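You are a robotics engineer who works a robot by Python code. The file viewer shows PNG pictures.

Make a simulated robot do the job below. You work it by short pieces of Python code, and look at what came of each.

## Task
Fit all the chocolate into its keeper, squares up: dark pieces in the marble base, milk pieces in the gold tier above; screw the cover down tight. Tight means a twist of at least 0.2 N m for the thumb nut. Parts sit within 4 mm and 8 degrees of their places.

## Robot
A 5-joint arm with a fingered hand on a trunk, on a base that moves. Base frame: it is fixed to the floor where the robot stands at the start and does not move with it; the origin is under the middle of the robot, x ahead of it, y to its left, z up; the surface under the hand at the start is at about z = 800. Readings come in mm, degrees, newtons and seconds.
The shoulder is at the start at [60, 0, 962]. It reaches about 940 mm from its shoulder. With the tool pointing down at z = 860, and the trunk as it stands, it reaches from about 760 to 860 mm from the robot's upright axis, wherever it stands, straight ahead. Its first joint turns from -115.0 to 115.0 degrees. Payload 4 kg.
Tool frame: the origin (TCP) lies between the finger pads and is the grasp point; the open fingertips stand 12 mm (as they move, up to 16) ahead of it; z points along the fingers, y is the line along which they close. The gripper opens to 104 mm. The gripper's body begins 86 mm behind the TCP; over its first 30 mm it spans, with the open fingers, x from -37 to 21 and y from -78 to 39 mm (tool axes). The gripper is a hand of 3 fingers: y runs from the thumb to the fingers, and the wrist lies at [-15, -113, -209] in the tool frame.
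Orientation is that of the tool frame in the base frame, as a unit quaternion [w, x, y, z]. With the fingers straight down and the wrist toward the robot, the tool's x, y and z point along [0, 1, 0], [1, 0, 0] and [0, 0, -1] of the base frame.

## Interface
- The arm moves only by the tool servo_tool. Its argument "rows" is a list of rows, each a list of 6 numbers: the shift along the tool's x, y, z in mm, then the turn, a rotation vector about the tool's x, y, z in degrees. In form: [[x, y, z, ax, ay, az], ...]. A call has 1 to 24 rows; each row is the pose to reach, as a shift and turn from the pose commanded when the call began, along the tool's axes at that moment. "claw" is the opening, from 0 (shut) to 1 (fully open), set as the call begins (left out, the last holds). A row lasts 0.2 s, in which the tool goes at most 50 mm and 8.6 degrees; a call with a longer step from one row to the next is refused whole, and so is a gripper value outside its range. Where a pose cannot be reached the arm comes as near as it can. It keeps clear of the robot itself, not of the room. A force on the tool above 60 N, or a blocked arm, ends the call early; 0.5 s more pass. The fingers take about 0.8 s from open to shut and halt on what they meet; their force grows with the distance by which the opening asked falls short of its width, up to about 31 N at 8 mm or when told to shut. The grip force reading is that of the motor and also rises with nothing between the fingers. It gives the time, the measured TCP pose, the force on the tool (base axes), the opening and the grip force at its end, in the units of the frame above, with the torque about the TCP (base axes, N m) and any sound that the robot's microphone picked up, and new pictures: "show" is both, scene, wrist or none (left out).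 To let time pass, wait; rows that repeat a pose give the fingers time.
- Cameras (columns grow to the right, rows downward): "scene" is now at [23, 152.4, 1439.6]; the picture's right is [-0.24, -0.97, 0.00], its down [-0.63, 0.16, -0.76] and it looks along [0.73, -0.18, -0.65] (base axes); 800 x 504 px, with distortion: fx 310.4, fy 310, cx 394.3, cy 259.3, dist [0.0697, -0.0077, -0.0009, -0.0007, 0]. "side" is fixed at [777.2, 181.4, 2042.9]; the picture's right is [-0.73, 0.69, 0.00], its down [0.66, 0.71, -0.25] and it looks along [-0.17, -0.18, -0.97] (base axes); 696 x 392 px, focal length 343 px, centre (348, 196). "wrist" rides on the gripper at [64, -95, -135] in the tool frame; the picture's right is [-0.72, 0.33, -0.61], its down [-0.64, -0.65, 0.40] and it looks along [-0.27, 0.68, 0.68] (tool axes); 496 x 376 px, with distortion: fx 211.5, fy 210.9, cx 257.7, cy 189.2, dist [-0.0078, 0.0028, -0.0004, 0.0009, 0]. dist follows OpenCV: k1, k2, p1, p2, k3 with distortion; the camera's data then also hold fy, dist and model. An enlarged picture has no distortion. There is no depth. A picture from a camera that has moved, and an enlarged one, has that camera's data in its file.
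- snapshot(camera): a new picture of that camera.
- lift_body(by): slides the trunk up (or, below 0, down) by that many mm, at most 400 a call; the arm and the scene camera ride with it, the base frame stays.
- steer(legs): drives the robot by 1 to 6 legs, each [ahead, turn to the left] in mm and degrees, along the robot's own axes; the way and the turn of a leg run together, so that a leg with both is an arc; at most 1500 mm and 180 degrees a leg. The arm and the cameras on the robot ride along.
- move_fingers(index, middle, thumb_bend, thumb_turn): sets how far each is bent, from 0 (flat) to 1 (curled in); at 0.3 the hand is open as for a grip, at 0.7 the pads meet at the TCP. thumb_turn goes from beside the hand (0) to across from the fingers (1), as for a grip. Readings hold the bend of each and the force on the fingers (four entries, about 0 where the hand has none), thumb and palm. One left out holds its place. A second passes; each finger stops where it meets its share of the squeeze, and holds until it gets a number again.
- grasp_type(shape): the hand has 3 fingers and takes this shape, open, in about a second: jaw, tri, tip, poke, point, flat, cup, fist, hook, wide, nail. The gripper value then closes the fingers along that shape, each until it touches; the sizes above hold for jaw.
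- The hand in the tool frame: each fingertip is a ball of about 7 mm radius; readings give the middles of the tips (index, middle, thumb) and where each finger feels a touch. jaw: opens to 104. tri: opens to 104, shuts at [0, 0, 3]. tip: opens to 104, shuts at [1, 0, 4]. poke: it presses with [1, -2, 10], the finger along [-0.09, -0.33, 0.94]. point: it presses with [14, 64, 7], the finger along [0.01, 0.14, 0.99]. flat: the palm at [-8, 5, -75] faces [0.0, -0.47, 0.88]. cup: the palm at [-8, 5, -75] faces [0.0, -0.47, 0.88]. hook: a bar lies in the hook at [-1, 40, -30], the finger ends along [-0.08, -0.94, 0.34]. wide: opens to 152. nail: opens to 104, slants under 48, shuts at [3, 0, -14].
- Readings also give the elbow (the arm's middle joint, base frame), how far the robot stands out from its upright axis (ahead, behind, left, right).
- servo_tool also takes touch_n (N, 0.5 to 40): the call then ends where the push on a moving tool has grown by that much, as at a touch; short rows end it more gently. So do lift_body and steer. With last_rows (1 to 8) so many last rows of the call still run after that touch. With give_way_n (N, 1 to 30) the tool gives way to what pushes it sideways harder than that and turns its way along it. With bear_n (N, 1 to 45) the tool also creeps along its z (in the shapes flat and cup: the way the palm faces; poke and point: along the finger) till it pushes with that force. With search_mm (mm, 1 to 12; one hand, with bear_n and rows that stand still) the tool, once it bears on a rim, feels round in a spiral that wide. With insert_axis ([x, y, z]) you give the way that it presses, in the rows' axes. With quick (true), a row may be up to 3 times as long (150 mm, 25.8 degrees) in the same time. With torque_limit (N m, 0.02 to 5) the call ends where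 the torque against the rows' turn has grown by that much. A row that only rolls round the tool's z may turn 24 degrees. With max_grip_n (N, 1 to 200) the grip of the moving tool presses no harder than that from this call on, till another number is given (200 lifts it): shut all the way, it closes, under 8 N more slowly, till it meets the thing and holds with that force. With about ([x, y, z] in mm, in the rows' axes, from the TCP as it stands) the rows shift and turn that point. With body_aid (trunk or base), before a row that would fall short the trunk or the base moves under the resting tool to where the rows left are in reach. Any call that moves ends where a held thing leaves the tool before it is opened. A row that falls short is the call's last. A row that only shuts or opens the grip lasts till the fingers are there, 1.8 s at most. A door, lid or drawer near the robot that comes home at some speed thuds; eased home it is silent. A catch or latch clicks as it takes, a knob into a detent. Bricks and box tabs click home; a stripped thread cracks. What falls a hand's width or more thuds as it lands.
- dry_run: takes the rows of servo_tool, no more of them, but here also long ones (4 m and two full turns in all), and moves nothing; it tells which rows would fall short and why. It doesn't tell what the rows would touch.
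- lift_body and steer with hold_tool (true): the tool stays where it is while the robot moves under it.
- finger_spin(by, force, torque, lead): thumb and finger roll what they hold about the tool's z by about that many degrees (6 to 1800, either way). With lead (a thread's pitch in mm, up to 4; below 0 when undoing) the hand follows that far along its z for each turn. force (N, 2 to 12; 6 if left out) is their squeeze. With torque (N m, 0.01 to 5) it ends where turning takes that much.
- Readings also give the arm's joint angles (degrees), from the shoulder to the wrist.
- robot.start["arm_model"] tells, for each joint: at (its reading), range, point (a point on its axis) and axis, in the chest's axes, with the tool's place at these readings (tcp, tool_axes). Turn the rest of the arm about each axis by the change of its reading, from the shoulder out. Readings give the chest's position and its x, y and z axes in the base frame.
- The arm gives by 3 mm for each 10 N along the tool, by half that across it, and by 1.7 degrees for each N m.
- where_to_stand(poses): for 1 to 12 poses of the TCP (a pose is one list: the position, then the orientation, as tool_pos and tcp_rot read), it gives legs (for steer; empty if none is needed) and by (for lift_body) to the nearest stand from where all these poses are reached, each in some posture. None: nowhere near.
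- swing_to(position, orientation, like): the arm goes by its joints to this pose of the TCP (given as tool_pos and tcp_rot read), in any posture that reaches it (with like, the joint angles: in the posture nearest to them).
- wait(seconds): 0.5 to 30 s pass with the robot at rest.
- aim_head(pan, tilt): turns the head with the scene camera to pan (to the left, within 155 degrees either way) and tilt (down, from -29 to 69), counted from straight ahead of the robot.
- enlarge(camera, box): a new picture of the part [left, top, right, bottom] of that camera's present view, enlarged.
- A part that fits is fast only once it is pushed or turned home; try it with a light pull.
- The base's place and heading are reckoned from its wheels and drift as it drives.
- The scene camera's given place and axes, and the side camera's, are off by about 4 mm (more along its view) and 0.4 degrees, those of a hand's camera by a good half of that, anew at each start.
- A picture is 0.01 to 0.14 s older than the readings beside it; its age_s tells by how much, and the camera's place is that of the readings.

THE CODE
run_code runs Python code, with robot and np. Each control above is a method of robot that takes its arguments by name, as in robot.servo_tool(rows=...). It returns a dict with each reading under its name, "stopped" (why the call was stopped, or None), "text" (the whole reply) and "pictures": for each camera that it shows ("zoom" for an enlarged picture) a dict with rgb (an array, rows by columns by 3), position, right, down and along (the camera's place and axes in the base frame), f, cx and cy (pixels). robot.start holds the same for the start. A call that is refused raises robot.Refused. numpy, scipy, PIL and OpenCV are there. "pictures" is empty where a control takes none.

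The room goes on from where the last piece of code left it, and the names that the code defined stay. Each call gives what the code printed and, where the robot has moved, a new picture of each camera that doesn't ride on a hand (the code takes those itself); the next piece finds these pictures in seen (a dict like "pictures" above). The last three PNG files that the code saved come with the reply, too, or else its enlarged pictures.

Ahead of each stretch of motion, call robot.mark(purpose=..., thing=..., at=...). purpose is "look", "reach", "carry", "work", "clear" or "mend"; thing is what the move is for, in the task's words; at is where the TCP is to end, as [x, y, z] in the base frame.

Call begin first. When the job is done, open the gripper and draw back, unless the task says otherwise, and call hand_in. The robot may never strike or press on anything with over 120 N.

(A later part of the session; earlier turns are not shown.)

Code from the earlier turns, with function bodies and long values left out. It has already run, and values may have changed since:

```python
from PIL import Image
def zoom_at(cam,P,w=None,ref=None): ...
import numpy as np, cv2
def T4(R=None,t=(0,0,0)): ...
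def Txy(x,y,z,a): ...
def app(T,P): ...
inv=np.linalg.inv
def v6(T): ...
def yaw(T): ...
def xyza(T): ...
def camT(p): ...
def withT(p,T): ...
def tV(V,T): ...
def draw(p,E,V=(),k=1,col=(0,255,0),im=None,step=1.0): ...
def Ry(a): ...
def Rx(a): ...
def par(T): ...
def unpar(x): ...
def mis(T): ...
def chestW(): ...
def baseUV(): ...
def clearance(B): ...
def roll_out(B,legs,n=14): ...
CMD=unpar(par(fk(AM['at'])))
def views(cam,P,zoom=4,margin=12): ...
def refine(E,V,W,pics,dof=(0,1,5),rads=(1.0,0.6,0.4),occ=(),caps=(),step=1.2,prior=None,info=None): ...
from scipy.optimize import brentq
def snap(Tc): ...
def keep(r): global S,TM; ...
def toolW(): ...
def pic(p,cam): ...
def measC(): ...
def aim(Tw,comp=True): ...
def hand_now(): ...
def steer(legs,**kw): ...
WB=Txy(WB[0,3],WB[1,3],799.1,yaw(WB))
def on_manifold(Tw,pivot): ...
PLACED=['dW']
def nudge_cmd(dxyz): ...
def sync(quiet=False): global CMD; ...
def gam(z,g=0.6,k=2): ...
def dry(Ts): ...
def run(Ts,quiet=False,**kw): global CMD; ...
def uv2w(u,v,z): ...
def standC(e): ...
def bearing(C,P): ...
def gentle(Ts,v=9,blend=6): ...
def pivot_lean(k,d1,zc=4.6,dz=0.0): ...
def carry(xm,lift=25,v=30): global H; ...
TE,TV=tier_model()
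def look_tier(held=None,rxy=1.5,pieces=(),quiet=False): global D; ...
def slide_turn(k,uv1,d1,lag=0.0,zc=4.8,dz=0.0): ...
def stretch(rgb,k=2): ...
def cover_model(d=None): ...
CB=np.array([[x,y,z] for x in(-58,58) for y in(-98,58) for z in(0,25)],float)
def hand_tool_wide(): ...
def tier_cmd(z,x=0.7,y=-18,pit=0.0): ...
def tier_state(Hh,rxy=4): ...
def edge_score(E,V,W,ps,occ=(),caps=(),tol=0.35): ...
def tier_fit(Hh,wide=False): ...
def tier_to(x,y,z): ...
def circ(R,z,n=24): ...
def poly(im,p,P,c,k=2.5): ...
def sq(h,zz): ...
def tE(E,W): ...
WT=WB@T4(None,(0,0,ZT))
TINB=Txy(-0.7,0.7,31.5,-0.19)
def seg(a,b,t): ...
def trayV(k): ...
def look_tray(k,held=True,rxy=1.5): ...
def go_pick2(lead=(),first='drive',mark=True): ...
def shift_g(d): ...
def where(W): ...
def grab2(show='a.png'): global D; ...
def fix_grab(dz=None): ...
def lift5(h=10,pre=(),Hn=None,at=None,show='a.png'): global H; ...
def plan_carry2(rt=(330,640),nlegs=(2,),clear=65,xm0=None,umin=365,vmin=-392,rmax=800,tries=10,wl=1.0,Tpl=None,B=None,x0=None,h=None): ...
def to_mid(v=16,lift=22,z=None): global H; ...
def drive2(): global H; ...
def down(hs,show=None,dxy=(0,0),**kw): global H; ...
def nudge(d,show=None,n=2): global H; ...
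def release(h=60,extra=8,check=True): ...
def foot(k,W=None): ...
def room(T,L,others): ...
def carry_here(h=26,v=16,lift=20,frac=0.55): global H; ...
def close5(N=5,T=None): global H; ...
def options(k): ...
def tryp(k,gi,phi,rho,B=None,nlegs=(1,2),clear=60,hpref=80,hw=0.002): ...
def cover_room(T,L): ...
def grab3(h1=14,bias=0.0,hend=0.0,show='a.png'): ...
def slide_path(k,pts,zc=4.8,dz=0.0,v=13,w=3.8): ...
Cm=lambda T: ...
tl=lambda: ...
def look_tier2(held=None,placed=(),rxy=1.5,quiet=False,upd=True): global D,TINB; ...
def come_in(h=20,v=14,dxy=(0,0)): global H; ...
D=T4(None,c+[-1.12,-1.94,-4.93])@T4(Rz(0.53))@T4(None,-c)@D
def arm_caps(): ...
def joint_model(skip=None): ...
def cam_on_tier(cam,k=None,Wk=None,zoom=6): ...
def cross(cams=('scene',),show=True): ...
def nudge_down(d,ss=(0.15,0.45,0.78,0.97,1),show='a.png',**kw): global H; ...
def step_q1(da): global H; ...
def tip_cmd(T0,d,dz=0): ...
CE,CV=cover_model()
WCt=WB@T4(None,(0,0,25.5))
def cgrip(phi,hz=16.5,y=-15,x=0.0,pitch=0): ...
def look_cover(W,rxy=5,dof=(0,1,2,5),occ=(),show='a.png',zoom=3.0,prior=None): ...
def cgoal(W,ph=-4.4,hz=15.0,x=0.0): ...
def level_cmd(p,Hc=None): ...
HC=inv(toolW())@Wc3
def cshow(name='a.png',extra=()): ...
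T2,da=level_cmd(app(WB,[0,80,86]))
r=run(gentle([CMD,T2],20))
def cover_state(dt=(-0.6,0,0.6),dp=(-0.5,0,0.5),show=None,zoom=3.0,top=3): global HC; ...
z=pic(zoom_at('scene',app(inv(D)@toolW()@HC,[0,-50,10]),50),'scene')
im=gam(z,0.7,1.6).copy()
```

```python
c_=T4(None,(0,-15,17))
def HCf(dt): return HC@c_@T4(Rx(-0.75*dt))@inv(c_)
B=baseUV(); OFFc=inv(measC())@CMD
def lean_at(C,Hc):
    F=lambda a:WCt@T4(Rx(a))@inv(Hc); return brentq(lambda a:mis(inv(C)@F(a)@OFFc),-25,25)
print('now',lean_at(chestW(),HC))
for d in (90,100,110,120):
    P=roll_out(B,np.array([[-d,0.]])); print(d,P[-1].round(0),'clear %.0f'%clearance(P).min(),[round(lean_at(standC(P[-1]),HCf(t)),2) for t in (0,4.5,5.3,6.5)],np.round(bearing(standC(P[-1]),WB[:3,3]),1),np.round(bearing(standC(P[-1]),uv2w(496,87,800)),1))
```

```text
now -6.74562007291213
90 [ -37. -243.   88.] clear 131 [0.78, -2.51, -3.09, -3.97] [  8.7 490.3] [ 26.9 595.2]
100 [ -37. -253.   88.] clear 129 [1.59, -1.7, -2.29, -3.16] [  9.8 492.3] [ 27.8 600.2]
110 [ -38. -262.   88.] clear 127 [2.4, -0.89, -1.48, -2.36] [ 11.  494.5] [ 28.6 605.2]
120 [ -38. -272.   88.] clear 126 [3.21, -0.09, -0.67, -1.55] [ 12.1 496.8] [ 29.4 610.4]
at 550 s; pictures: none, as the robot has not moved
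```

```python
r=steer([[-132,0]]); assert not r['stopped']; tC=S['time_s']
HC=HCf(S['time_s']-550.4); cover_state(); look_tier2(None,PLACED,rxy=7); look_tier2(None,PLACED,rxy=1.5); cshow(); OFFc=inv(measC())@CMD
print(v6(inv(WB)@toolW()@HC),'lean',lean_at(chestW(),HC))
```

```text
t 552.1 stop None F [1.2, -0.9, -1.9] w 110.5 grip 14.3 ff [13.6, 6.5, 0.1, 0.0, 20.7, 0.1] q [83.7, 23.2, 0.0, 129.6, 0.0, -10.1, 2.2] touch [[6.3, 55.8, -6.9], [-11.6, 54.9, 3.2], [0.9, -60.0, -8.2]]
   base [ -41.34 -284.19   87.8 ] track [-3.4  -2.89 -0.48]
   t 552.1 tool in cover [  0.99 -14.84  17.47] [-0.28  6.56 -0.26] inl 0.79 n 521
   t 552.1 tool in cover [  1.02 -14.84  17.61] [-0.62  6.47 -0.21] inl 0.78 n 522
   t 552.1 tool in cover [  1.03 -14.85  17.66] [-0.75  6.44 -0.19] inl 0.76 n 523
   tier seen off by [-1.24 -1.35 -0.83 -0.05] tilt [0.1  0.26] q 1.90 score 0.90/0.90 (1) inl 0.60 n 1004 alone-joint [ 0.2   0.05 -0.17 -0.08]
   tier seen off by [ 0.13 -0.08 -0.02 -0.01] tilt [0.07 0.27] q 1.73 score 0.90/0.89 (1) inl 0.60 n 1010 alone-joint [ 0.2   0.06 -0.17 -0.08]
[ -8.6  -51.67  85.88  -0.94  -0.24   0.95] lean 3.805662633698859
at 552 s; pictures: scene, side, a.png
```

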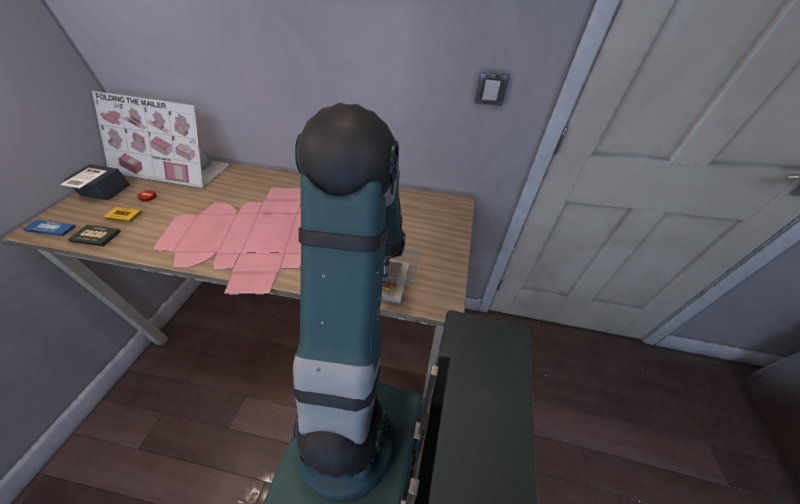

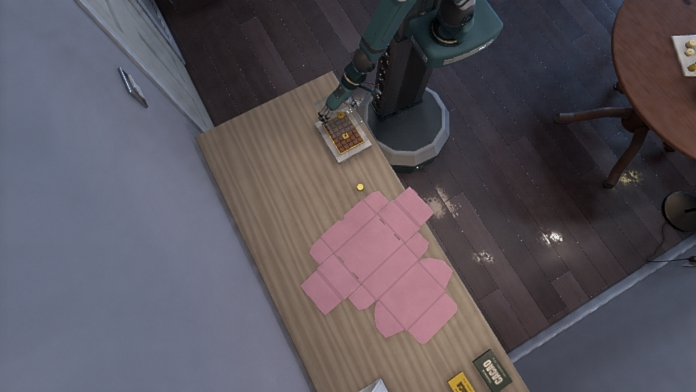

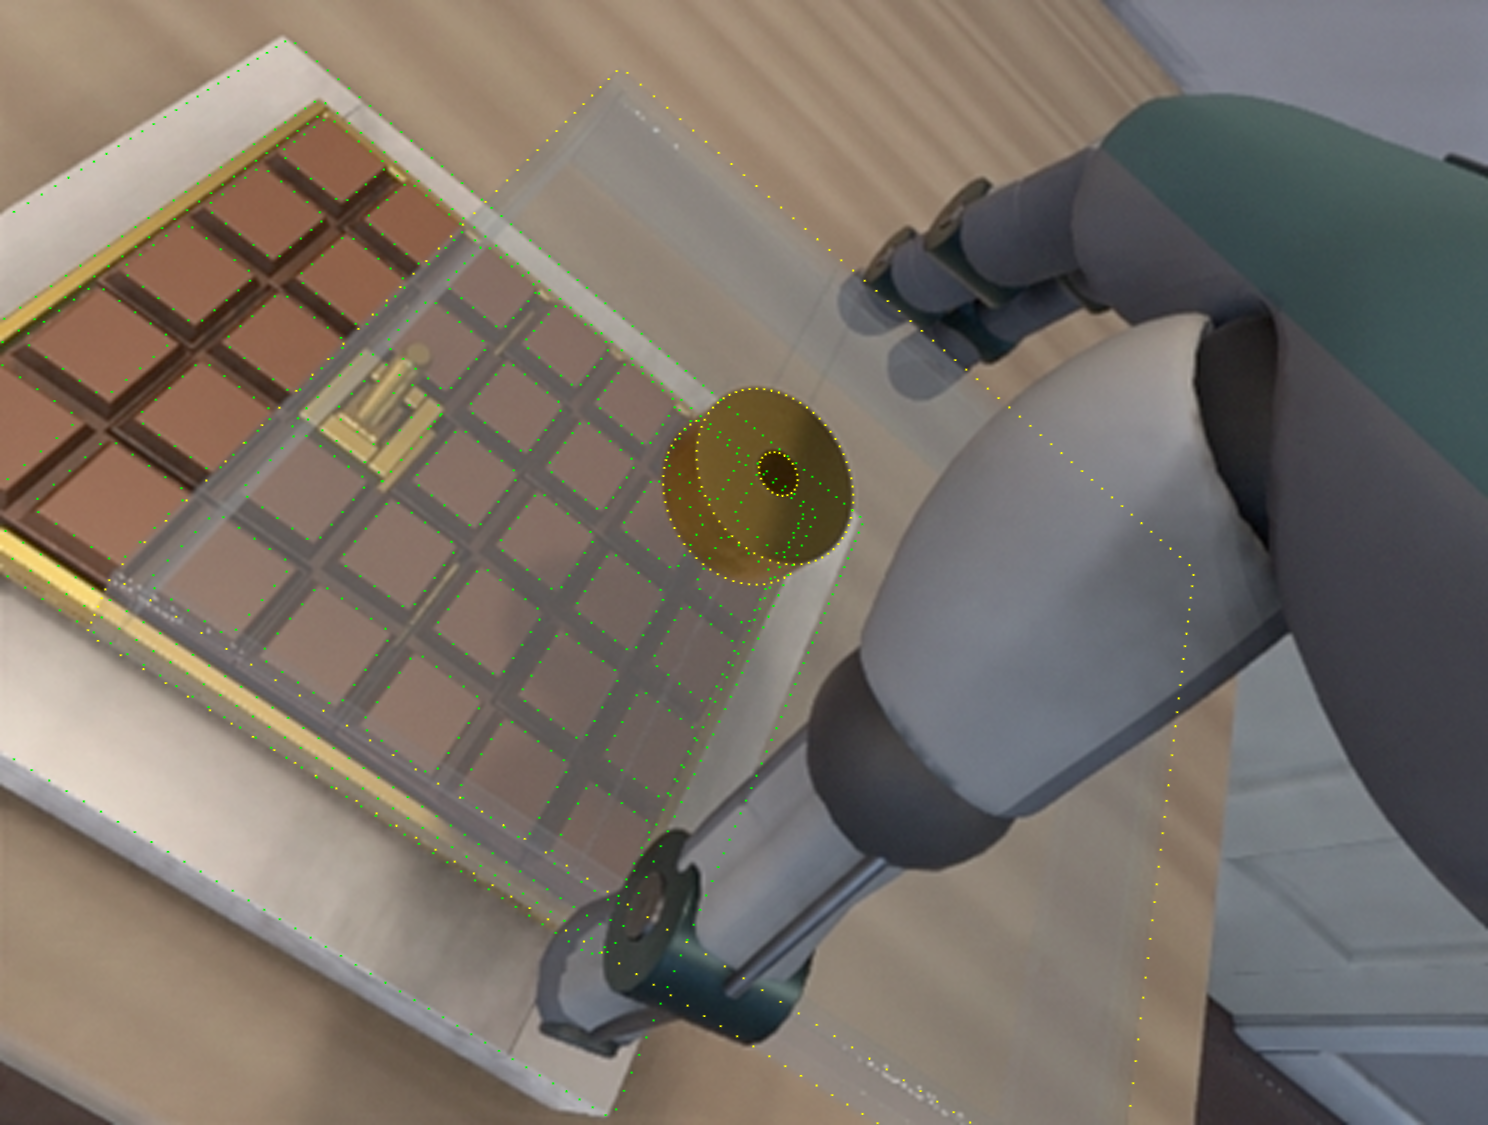

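```python
WBr=WT@inv(TINB); print(xyza(WBr),xyza(WT),TINB[:3,3])
def cov_pose(zb,th,ph=0.7,ps=-0.2,dx=0,dy=0,zc=23):
    p=app(WBr,[dx,dy,zb+zc]); return Txy(p[0],p[1],p[2],yaw(WT)+ps)@T4(Rx(th)@Ry(ph))@T4(None,(0,0,-zc))
def cov_cmd(zb,Hc=None,**kw):
    Hc=HC if Hc is None else Hc; th=brentq(lambda a:mis(aim(cov_pose(zb,a,**kw)@inv(Hc))),-20,20); return snap(aim(cov_pose(zb,th,**kw)@inv(Hc))),th
def cov_err():
    W=toolW()@HC; Wb=inv(WBr)@W; r=v6(inv(T4(WT[:3,:3]))@T4(W[:3,:3]))[3:]; hb=app(Wb,[0,0,20.8]); ht=app(Wb,[0,0,33.7]); Wt=inv(WT)@W
    cs={n:app(Wt,p) for n,p in dict(fl=(-54.85,54.85,0),fr=(-54.85,-94.85,0),bl=(54.85,54.85,0),br=(54.85,-94.85,0)).items()}
    gaps={n:(round(float(abs(p[0])-53.37),2),round(float(abs(p[1]+20)-73.35),2),round(float(p[2]-9.29),1)) for n,p in cs.items()}
    print('   hole bottom',hb[:2],'top',ht[:2],'zb %.1f'%Wb[2,3],'rot',r,'corner gaps (x,y,over rim)',gaps); return hb,r
T2,th=cov_cmd(54.5,HCf(1.0)); print(th); x0=par(CMD); x2=par(T2); xm=x0+(x2-x0)*0.72; xm[2]=x0[2]-8
Ts=gentle([CMD,unpar(xm),T2],17,blend=20); print(len(Ts))
r=run(Ts); assert not r['stopped']
cover_state(dt=(0,0.6,1.2)); look_tier2(None,PLACED,rxy=4); cshow(); cov_err(); print(cov_cmd(45)[1])
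```

```text
[ 409.97 -216.64  798.9   -12.88] [ 409.44 -215.8   830.4   -13.07] [-0.7  0.7 31.5]
3.108472221118728
5
  t 553.6 stop None F [0.3, 0.0, -1.5] w 110.1 grip 14.0 ff [14.0, 7.0, 0.0, 0.0, 21.0, 0.0] q [78.4, 29.9, 0.0, 126.4, 0.0, -13.2, 10.1] touch [[5.7, 56.4, -5.4], [-11.2, 54.4, 3.3], [1.3, -60.3, -8.0]]
   track err (world) [ 2.5  -4.36 -0.43] [-0.08 -0.44 -0.49]
   t 553.6 tool in cover [  1.41 -14.84  17.46] [-0.75  4.91 -0.47] inl 0.68 n 520
   t 553.6 tool in cover [  1.4  -14.84  17.55] [-0.93  4.85 -0.45] inl 0.68 n 520
   t 553.6 tool in cover [  1.43 -14.84  17.43] [-0.73  4.95 -0.47] inl 0.67 n 523
   tier seen off by [0.73 0.05 0.2  0.17] tilt [0.39 0.26] q 1.60 score 0.87/0.87 (5) inl 0.74 n 725 alone-joint [-0.07  0.1   0.16 -0.07]
   hole bottom [-0.18 -0.34] top [ 0.04 -1.51] zb 55.1 rot [ 5.22  1.02 -0.38] corner gaps (x,y,over rim) {'fl': (0.9, 2.45, 20.3), 'fr': (2.01, -0.07, 6.7), 'bl': (2.04, 1.81, 18.3), 'br': (0.93, 0.57, 4.7)}
5.181215753966853
at 554 s; pictures: scene, side, a.png
```

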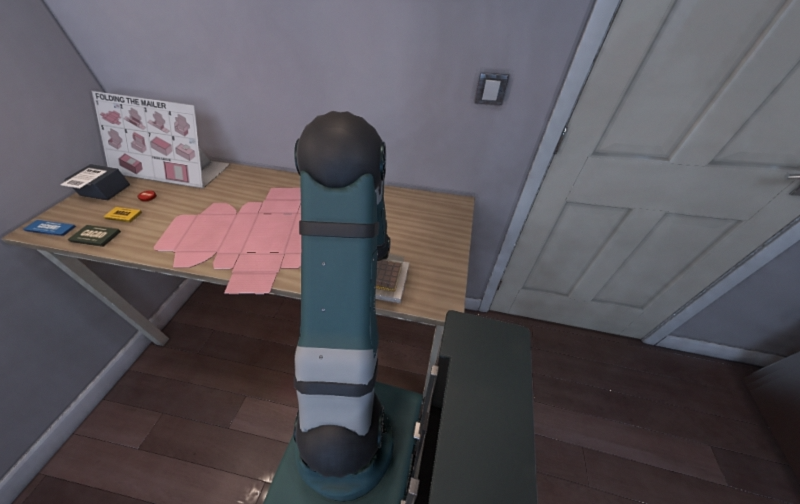

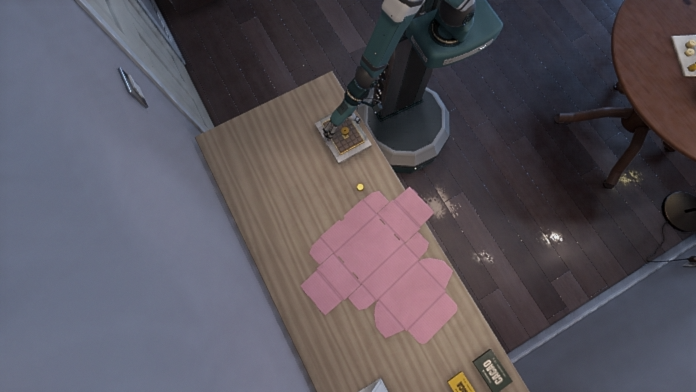

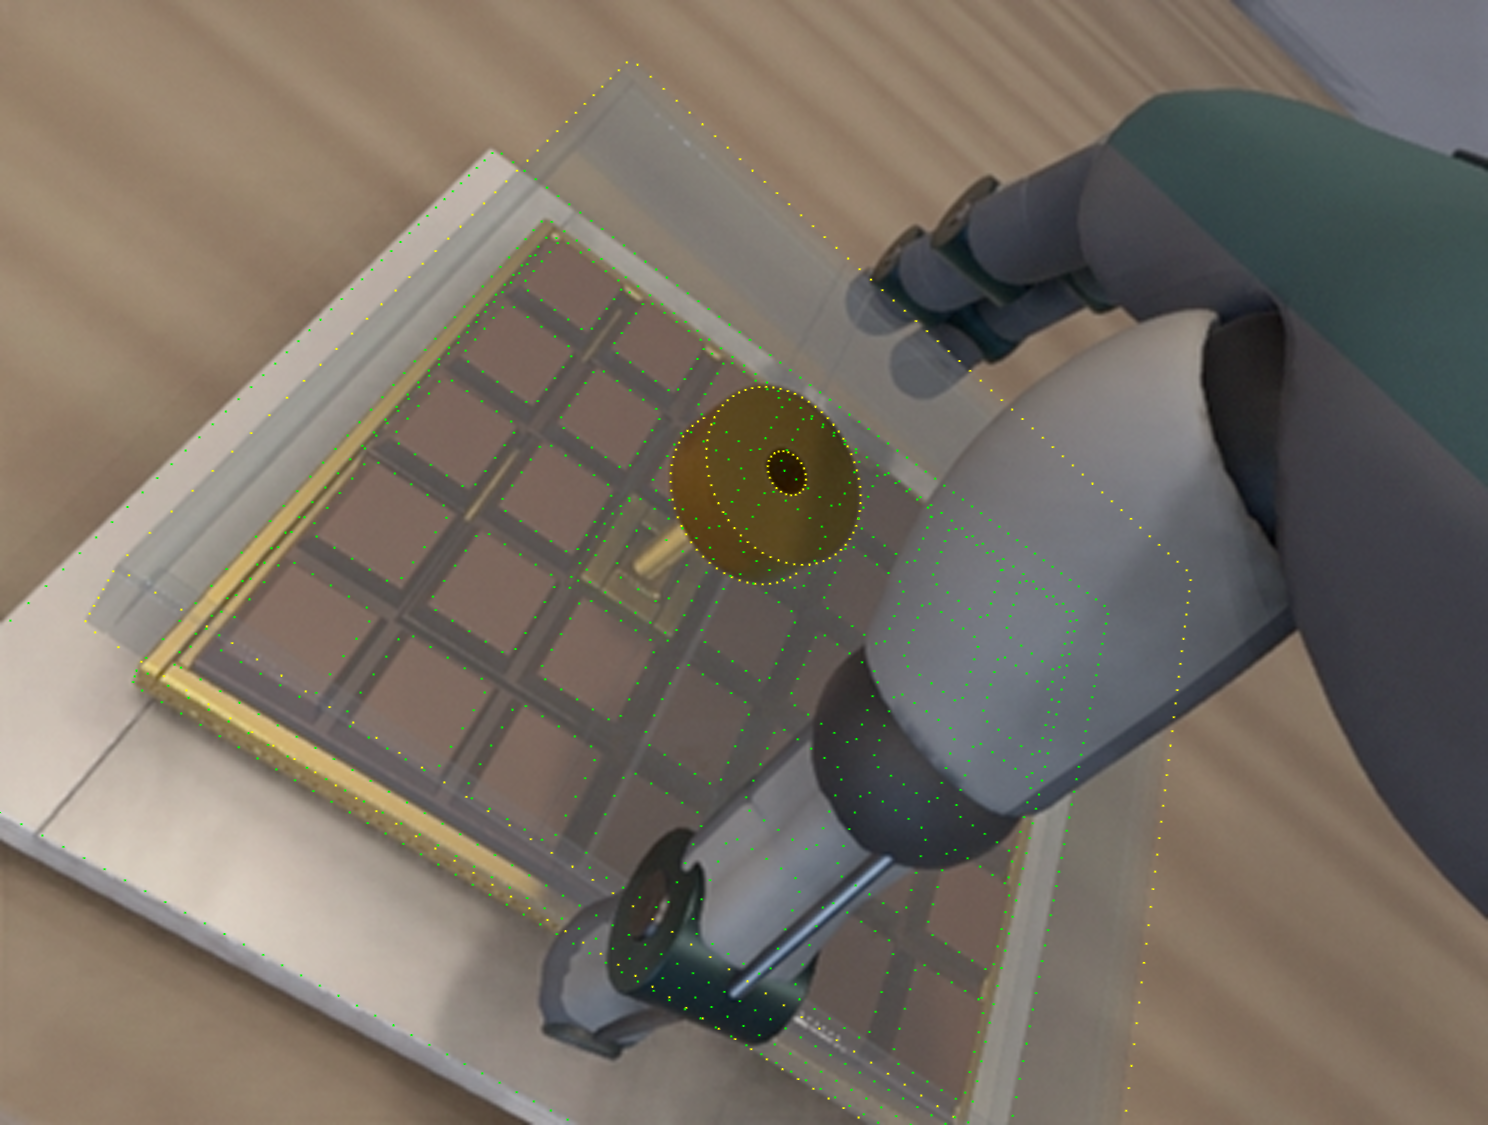

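```python
cover_state(dt=(-1.2,-0.6,0,0.6),dp=(-0.6,0,0.6),top=6); cov_err()
for cam,nm,w in(('scene','a.png',42),('side','b.png',62)):
    try:
        M,ps=cam_on_tier(cam); P=app(WT,[0,-60 if cam=='scene' else -20,10]); z=pic(zoom_at(cam,app(inv(D),P) if cam=='scene' else P,w),cam); z=withT(z,M@camT(z)); im=gam(z,0.7,1.8).copy()
        W=toolW()@HC; draw(z,tE(CE,W),(),1.8,(255,255,0),im,4); draw(z,tE(TE,WT),tV(TV,WT),1.8,(0,255,0),im,4); Image.fromarray(im).save(nm)
    except Exception as e: print(cam,e)
```

```text
t 553.6 tool in cover [  1.22 -14.83  17.74] [-0.74  4.58 -0.53] inl 0.79 n 518
   t 553.6 tool in cover [  1.23 -14.83  17.74] [-0.74  4.58 -0.53] inl 0.79 n 519
   t 553.6 tool in cover [  1.23 -14.83  17.74] [-0.74  4.58 -0.53] inl 0.78 n 520
   t 553.6 tool in cover [  1.22 -14.83  17.74] [-0.73  4.58 -0.53] inl 0.78 n 519
   t 553.6 tool in cover [  1.22 -14.83  17.75] [-0.74  4.58 -0.53] inl 0.78 n 519
   t 553.6 tool in cover [  1.23 -14.83  17.74] [-0.74  4.58 -0.53] inl 0.78 n 519
   hole bottom [ 0.02 -0.35] top [ 0.24 -1.59] zb 54.9 rot [ 5.55  1.01 -0.44] corner gaps (x,y,over rim) {'fl': (0.64, 2.58, 20.4), 'fr': (1.91, -0.29, 6.0), 'bl': (2.3, 1.84, 18.4), 'br': (1.03, 0.46, 4.0)}
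   scene off [-4.17  0.6   3.57 -0.07] q 1.82 med 0.04 n 238
   side off [-0.22 -0.28  0.99 -0.31] q 1.75 med 0.12 n 1950
at 554 s; pictures: a.png, b.png
```

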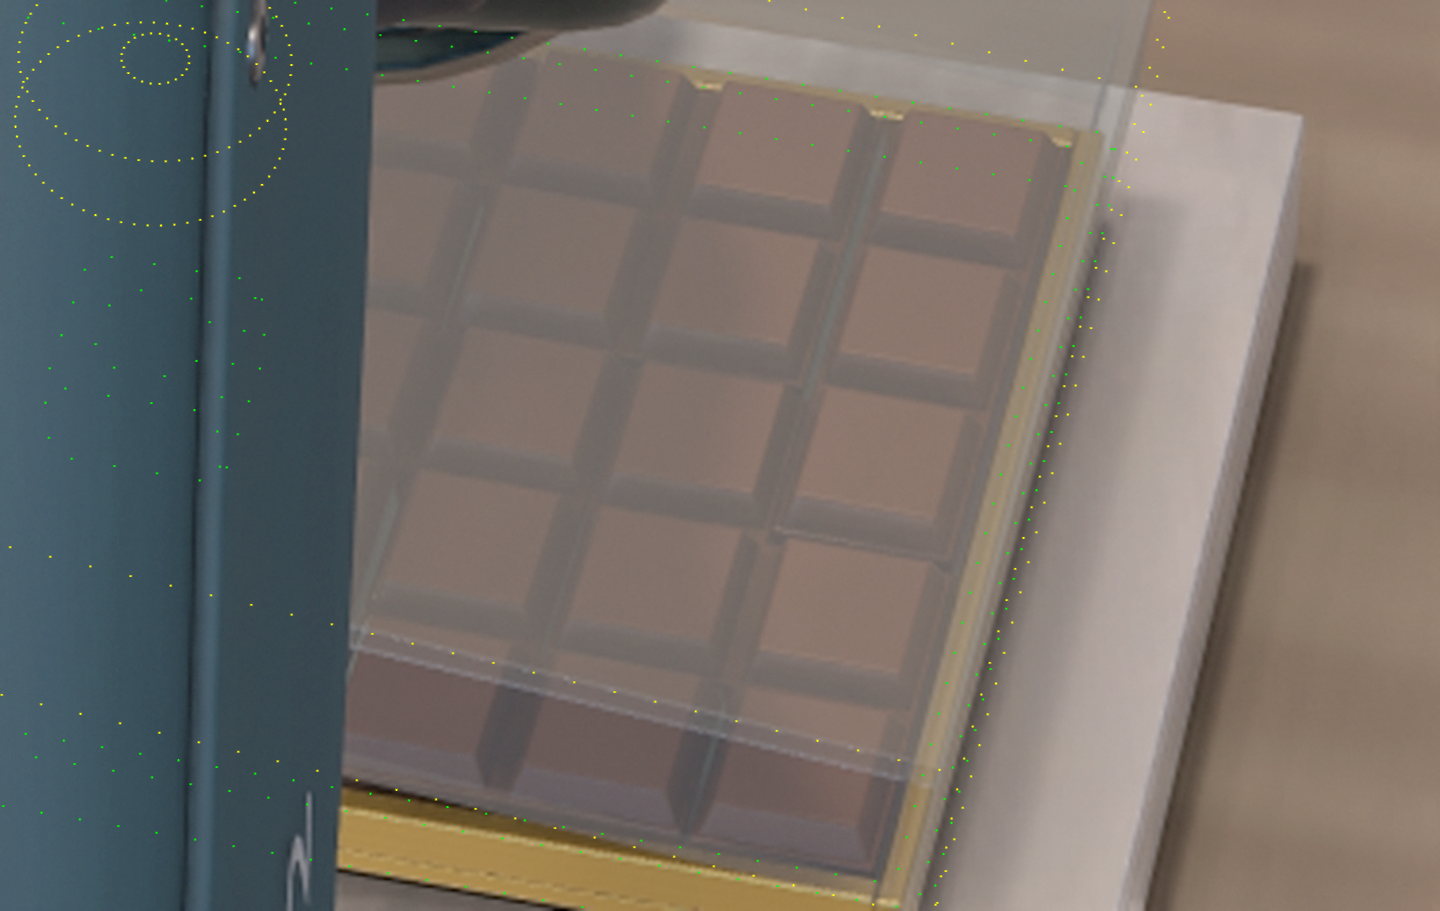

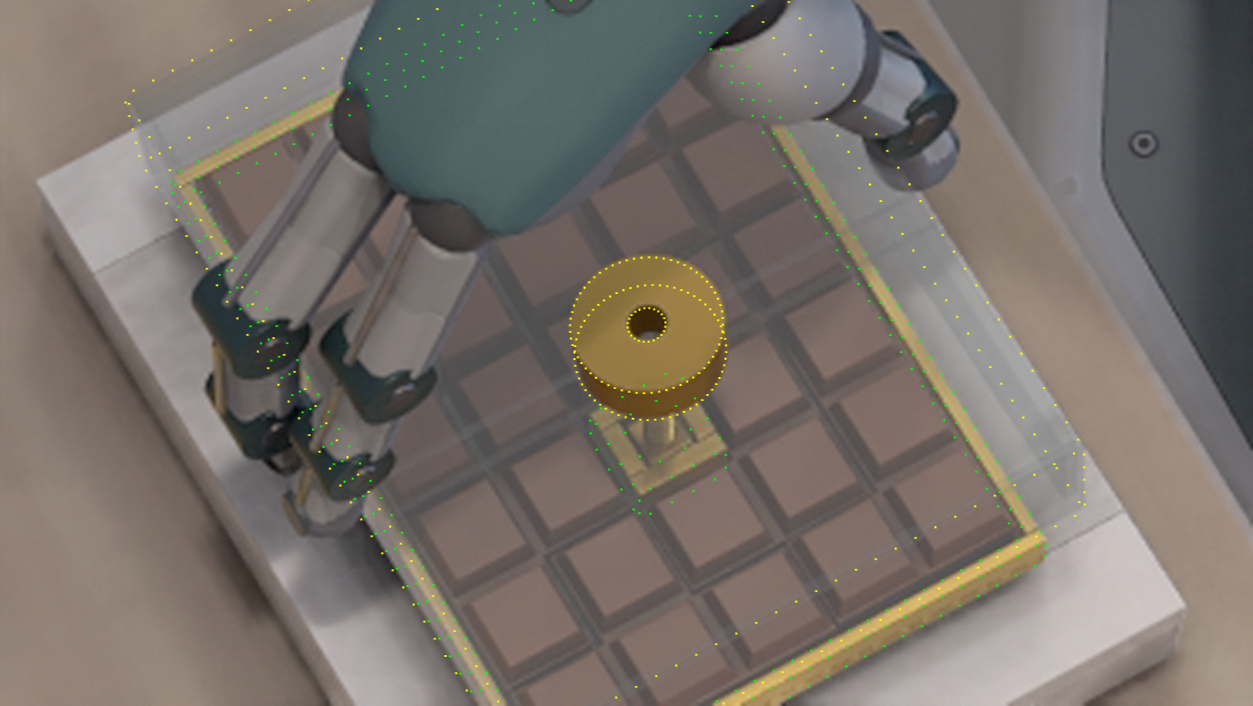

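```python
B=baseUV(); d=39; Cn=standC(roll_out(B,np.array([[d,0.]]))[-1]); Cn=chestW()@inv(standC(B))@Cn
def aimC(C,Tw):
    Td=inv(C)@Tw; M=measC(); return T4(CMD[:3,:3]@M[:3,:3].T@Td[:3,:3],Td[:3,3]+CMD[:3,3]-M[:3,3])
th=brentq(lambda a:mis(aimC(Cn,cov_pose(56.5,a)@inv(HC))),-20,20); T2=snap(aimC(Cn,cov_pose(56.5,th)@inv(HC))); print(th)
x0=par(CMD); x2=par(T2); xm=(x0+x2)/2; xm[2]+=1.0
Ts=gentle([CMD,unpar(xm),T2],14,blend=8); off=T4(None,measC()[:3,3]-CMD[:3,3])
for T in Ts:
    Wk=inv(WBr)@toolW()@inv(CMD)@T@HC; P=app(Wk,CB); print(Wk[:3,3].round(1),'low %.1f'%P[:,2].min(),'post in cover',app(inv(Wk),[0,0,71]).round(1)); assert P[:,2].min()>44.5 and app(inv(Wk),[0,0,71])[1]<45
r=run(Ts); assert not r['stopped']
r=steer([[d,0]]); assert not r['stopped']
cover_state(dt=(0,0.7,1.4,2.1)); look_tier2(None,PLACED,rxy=5); look_tier2(None,PLACED,rxy=1.5); cshow(); cov_err(); print(cov_cmd(45)[1])
```

```text
2.2873464763250713
[-0.4 -4.6 55.6] low 46.0 post in cover [ 0.2  6.  15. ]
[ -1.1 -19.9  56.8] low 49.6 post in cover [ 0.7 20.8 12.8]
[ -2.  -33.5  57. ] low 51.8 post in cover [ 1.6 34.1 12.4]
[ -2.4 -38.   57.1] low 52.5 post in cover [ 2.  38.5 12.4]
  t 554.8 stop None F [-0.7, 0.6, -1.2] w 110.1 grip 13.5 ff [13.9, 7.0, 0.0, 0.1, 21.1, 0.0] q [82.5, 28.7, 0.0, 127.6, 0.0, -13.2, 4.8] touch [[6.5, 56.0, -5.7], [-10.9, 54.8, 3.5], [0.8, -60.4, -7.6]]
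   track err (world) [ 2.94 -4.9  -0.52] [ 0.09 -0.39 -0.25]
  t 556.0 stop None F [0.1, 0.4, -1.4] w 110.1 grip 13.3 ff [13.9, 6.9, 0.1, 0.0, 21.0, 0.0] q [82.6, 28.8, 0.0, 127.7, 0.0, -13.3, 4.8] touch [[6.0, 56.2, -5.4], [-11.5, 55.4, 3.9], [1.2, -60.6, -8.0]]
   base [ -38.05 -245.64   87.68] track [-3.26 -2.55 -0.34]
   t 556.0 tool in cover [  1.25 -14.9   17.81] [-0.94  4.53 -0.54] inl 0.79 n 522
   t 556.0 tool in cover [  1.3  -14.9   17.71] [-0.71  4.58 -0.56] inl 0.78 n 522
   t 556.0 tool in cover [  1.25 -14.9   17.91] [-1.13  4.5  -0.51] inl 0.77 n 520
   tier seen off by [ 0.72 -1.15 -0.48 -0.13] tilt [0.29 0.17] q 1.68 score 0.89/0.90 (1) inl 0.67 n 768 alone-joint [ 0.02  0.02  0.01 -0.05]
   tier seen off by [ 0.04 -0.16  0.04  0.  ] tilt [0.29 0.19] q 1.60 score 0.89/0.92 (1) inl 0.66 n 773 alone-joint [ 0.01  0.02  0.03 -0.03]
   hole bottom [-0.83 -1.37] top [-0.6  -1.93] zb 56.4 rot [ 2.47  1.03 -0.29] corner gaps (x,y,over rim) {'fl': (1.67, 0.53, 18.9), 'fr': (2.48, 2.33, 12.5), 'bl': (1.27, 0.02, 17.0), 'br': (0.46, 2.84, 10.5)}
2.5552791321653783
at 556 s; pictures: scene, side, a.png
```

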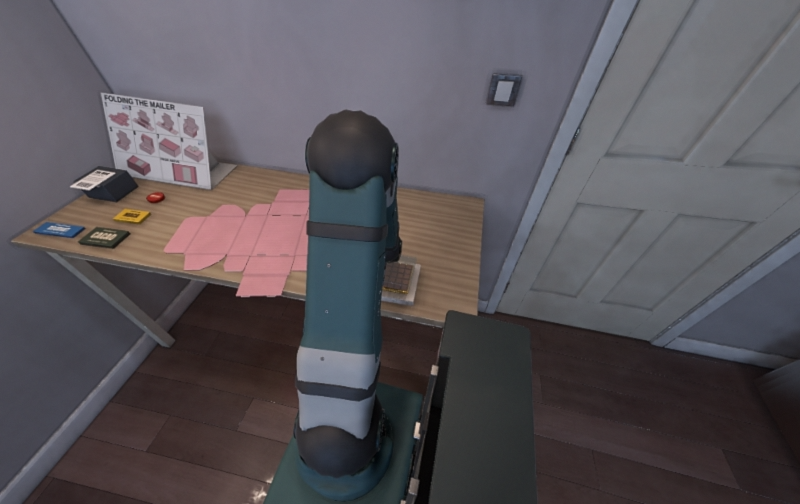

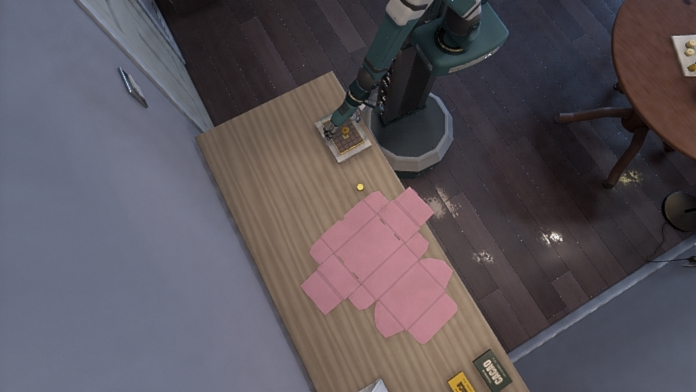

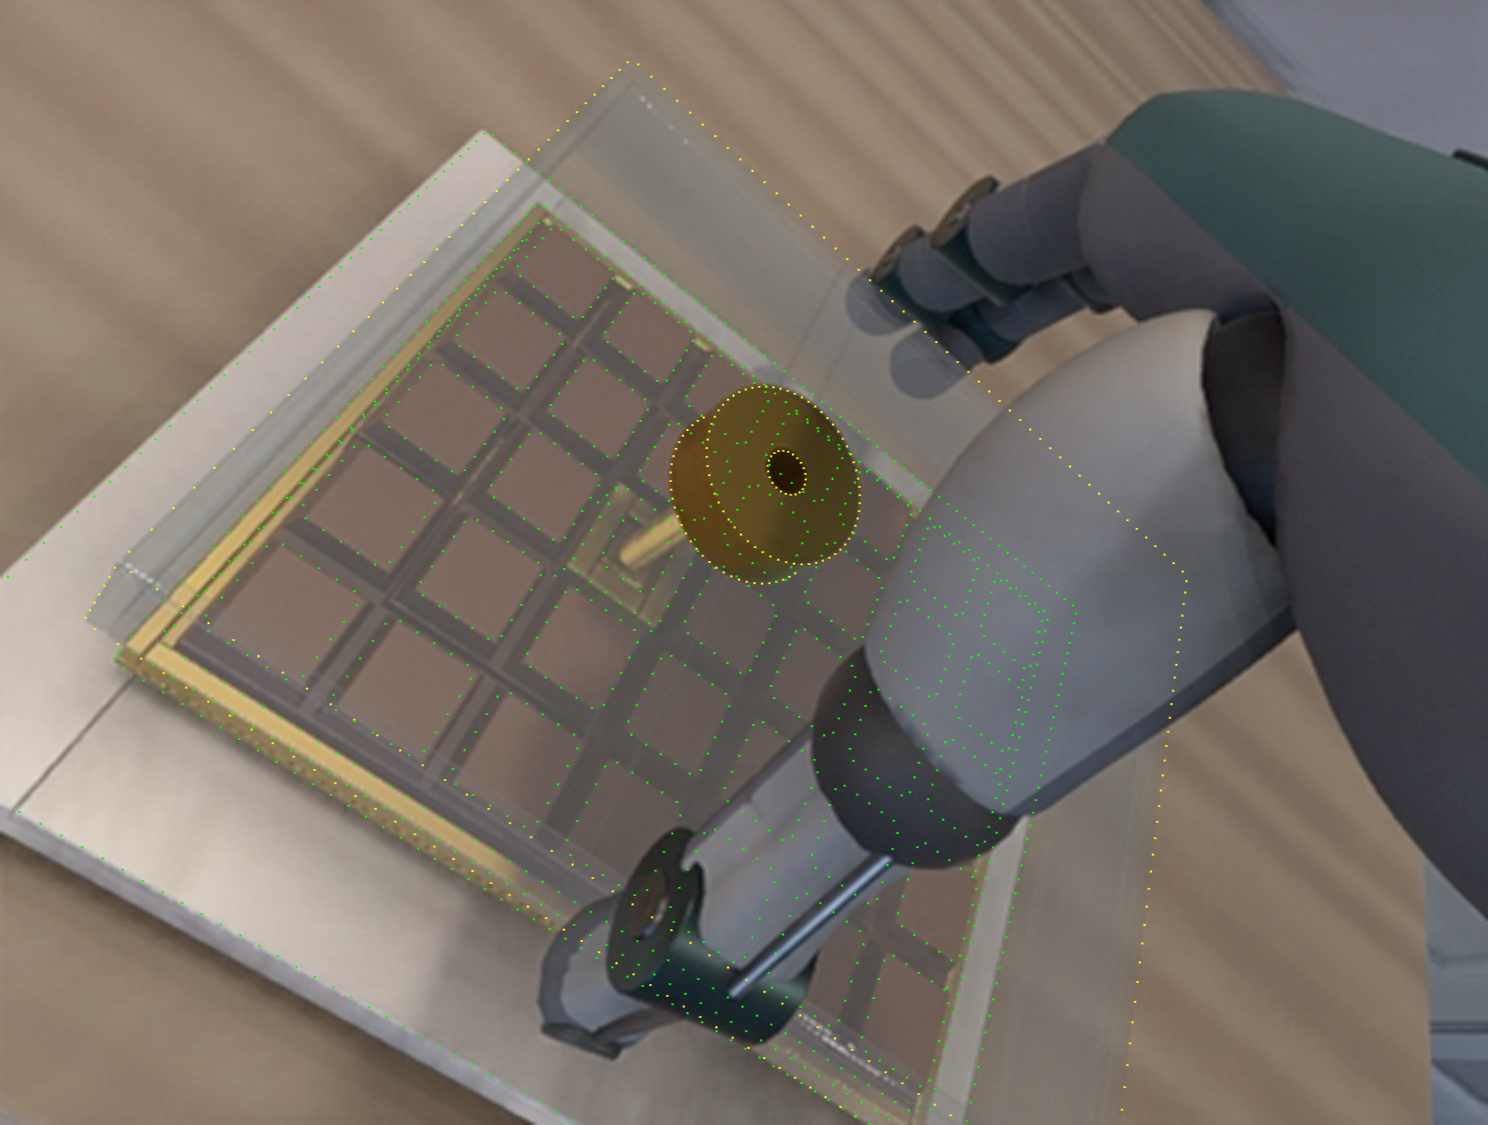

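```python
Ts=[cov_cmd(z,zc=25,dy=0.25)[0] for z in (55.2,53.2,51,49,47.6,47.2)]
r=run(Ts,touch_n=8)
if r['stopped']: sync()
cover_state(); look_tier2(None,PLACED,rxy=1.5); cshow(); cov_err()
```

```text
t 557.5 stop None F [0.2, -0.1, -1.5] w 110.7 grip 13.9 ff [13.7, 6.7, 0.0, 0.0, 20.8, 0.0] q [82.4, 30.4, 0.0, 127.7, 0.0, -15.3, 5.0] touch [[6.6, 55.8, -5.6], [-11.9, 55.2, 4.8], [0.2, -60.0, -8.0]]
   track err (world) [ 1.72 -4.2   0.73] [ 0.04 -0.32 -0.24]
   t 557.5 tool in cover [  1.16 -14.77  17.93] [-0.75  5.58 -0.03] inl 0.77 n 517
   t 557.5 tool in cover [  1.17 -14.77  17.93] [-0.75  5.58 -0.03] inl 0.77 n 516
   t 557.5 tool in cover [  1.16 -14.77  17.93] [-0.76  5.58 -0.03] inl 0.77 n 516
   tier seen off by [ 0.46 -0.38  1.24  0.04] tilt [0.33 0.31] q 1.58 score 0.88/0.90 (1) inl 0.68 n 746 alone-joint [ 0.01  0.01 -0.02 -0.06]
   hole bottom [-0.24  0.44] top [-0.14  0.08] zb 46.6 rot [1.57 0.44 0.26] corner gaps (x,y,over rim) {'fl': (1.42, 1.54, 7.7), 'fr': (0.76, 1.41, 3.6), 'bl': (1.54, 2.04, 6.9), 'br': (2.19, 0.9, 2.8)}
at 558 s; pictures: scene, side, a.png
```

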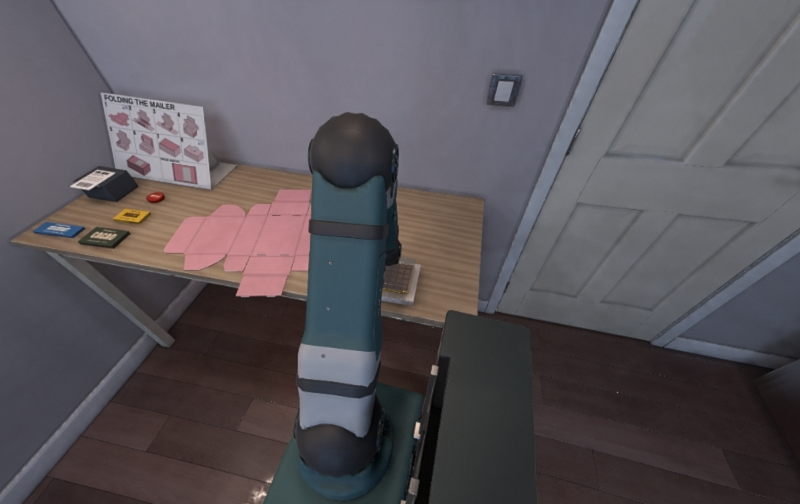

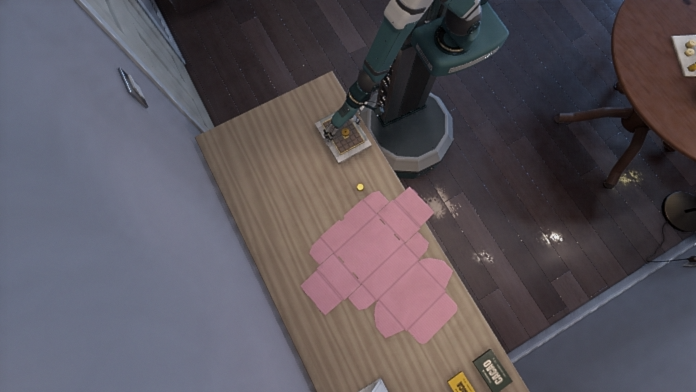

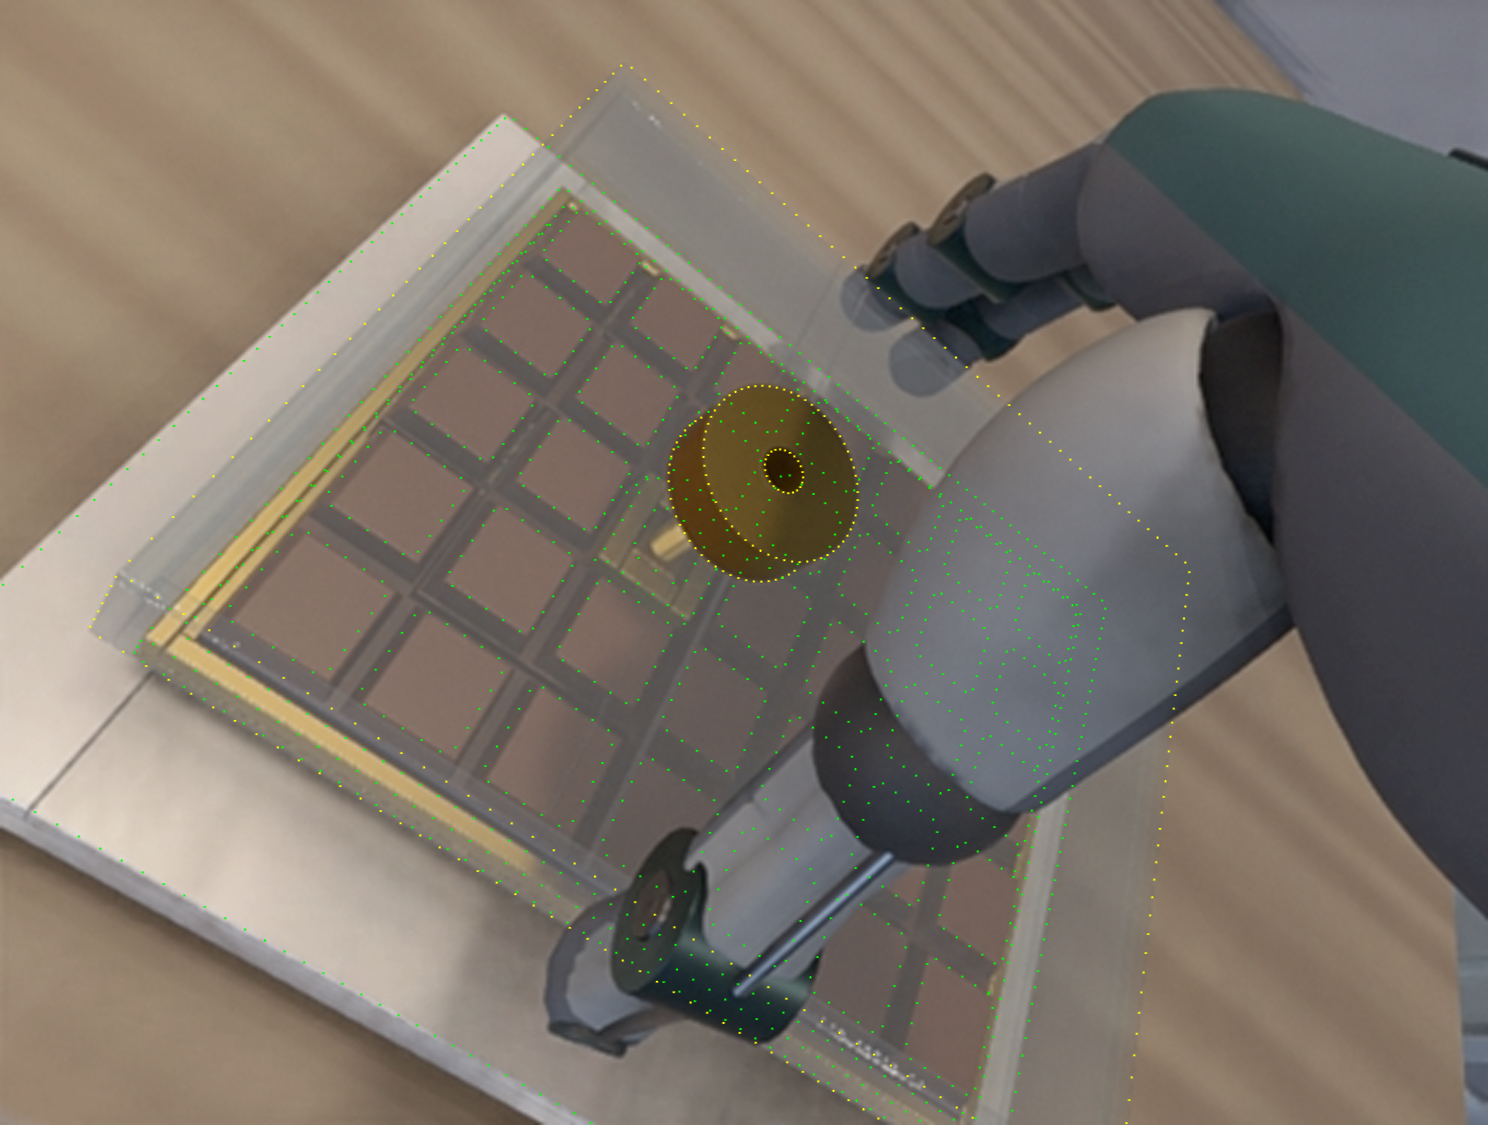

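```python
Ts=[nudge_cmd([0,-0.2*min(1,z/5),-z]) for z in (1.5,4,7,10.5,14,17,19,20.5,21.5,22)]
r=run(Ts,touch_n=7)
if r['stopped']: sync()
cover_state(dt=(-0.6,0,0.7,1.4)); look_tier2(None,PLACED,rxy=1.5); cshow(); cov_err()
```

```text
t 559.9 stop None F [-1.2, 1.0, 4.5] w 110.6 grip 13.5 ff [14.3, 6.1, 0.0, 0.0, 21.2, 0.0] q [82.4, 33.9, 0.0, 127.3, 0.0, -18.9, 4.9] touch [[6.5, 55.6, -7.1], [-12.1, 55.1, 4.4], [2.4, -60.4, -8.3]]
   track err (world) [ 1.94 -4.03  2.99] [-0.56 -0.39 -0.38]
   t 559.9 tool in cover [  1.59 -15.24  17.26] [-0.68  7.57 -0.78] inl 0.85 n 515
   t 559.9 tool in cover [  1.59 -15.24  17.25] [-0.68  7.57 -0.78] inl 0.85 n 515
   t 559.9 tool in cover [  1.59 -15.24  17.26] [-0.69  7.56 -0.78] inl 0.85 n 518
   tier seen off by [-0.09  0.13  1.24  0.15] tilt [0.38 0.16] q 1.68 score 0.68/0.64 (10) inl 0.64 n 644 alone-joint [0.01 0.07 0.01 0.  ]
   hole bottom [-0.51  0.85] top [-0.55  0.97] zb 26.1 rot [-0.53 -0.16 -0.54] corner gaps (x,y,over rim) {'fl': (0.72, 1.97, -15.4), 'fr': (2.12, 1.02, -14.0), 'bl': (2.23, 0.95, -15.1), 'br': (0.83, 2.04, -13.7)}
at 560 s; pictures: scene, side, a.png
```

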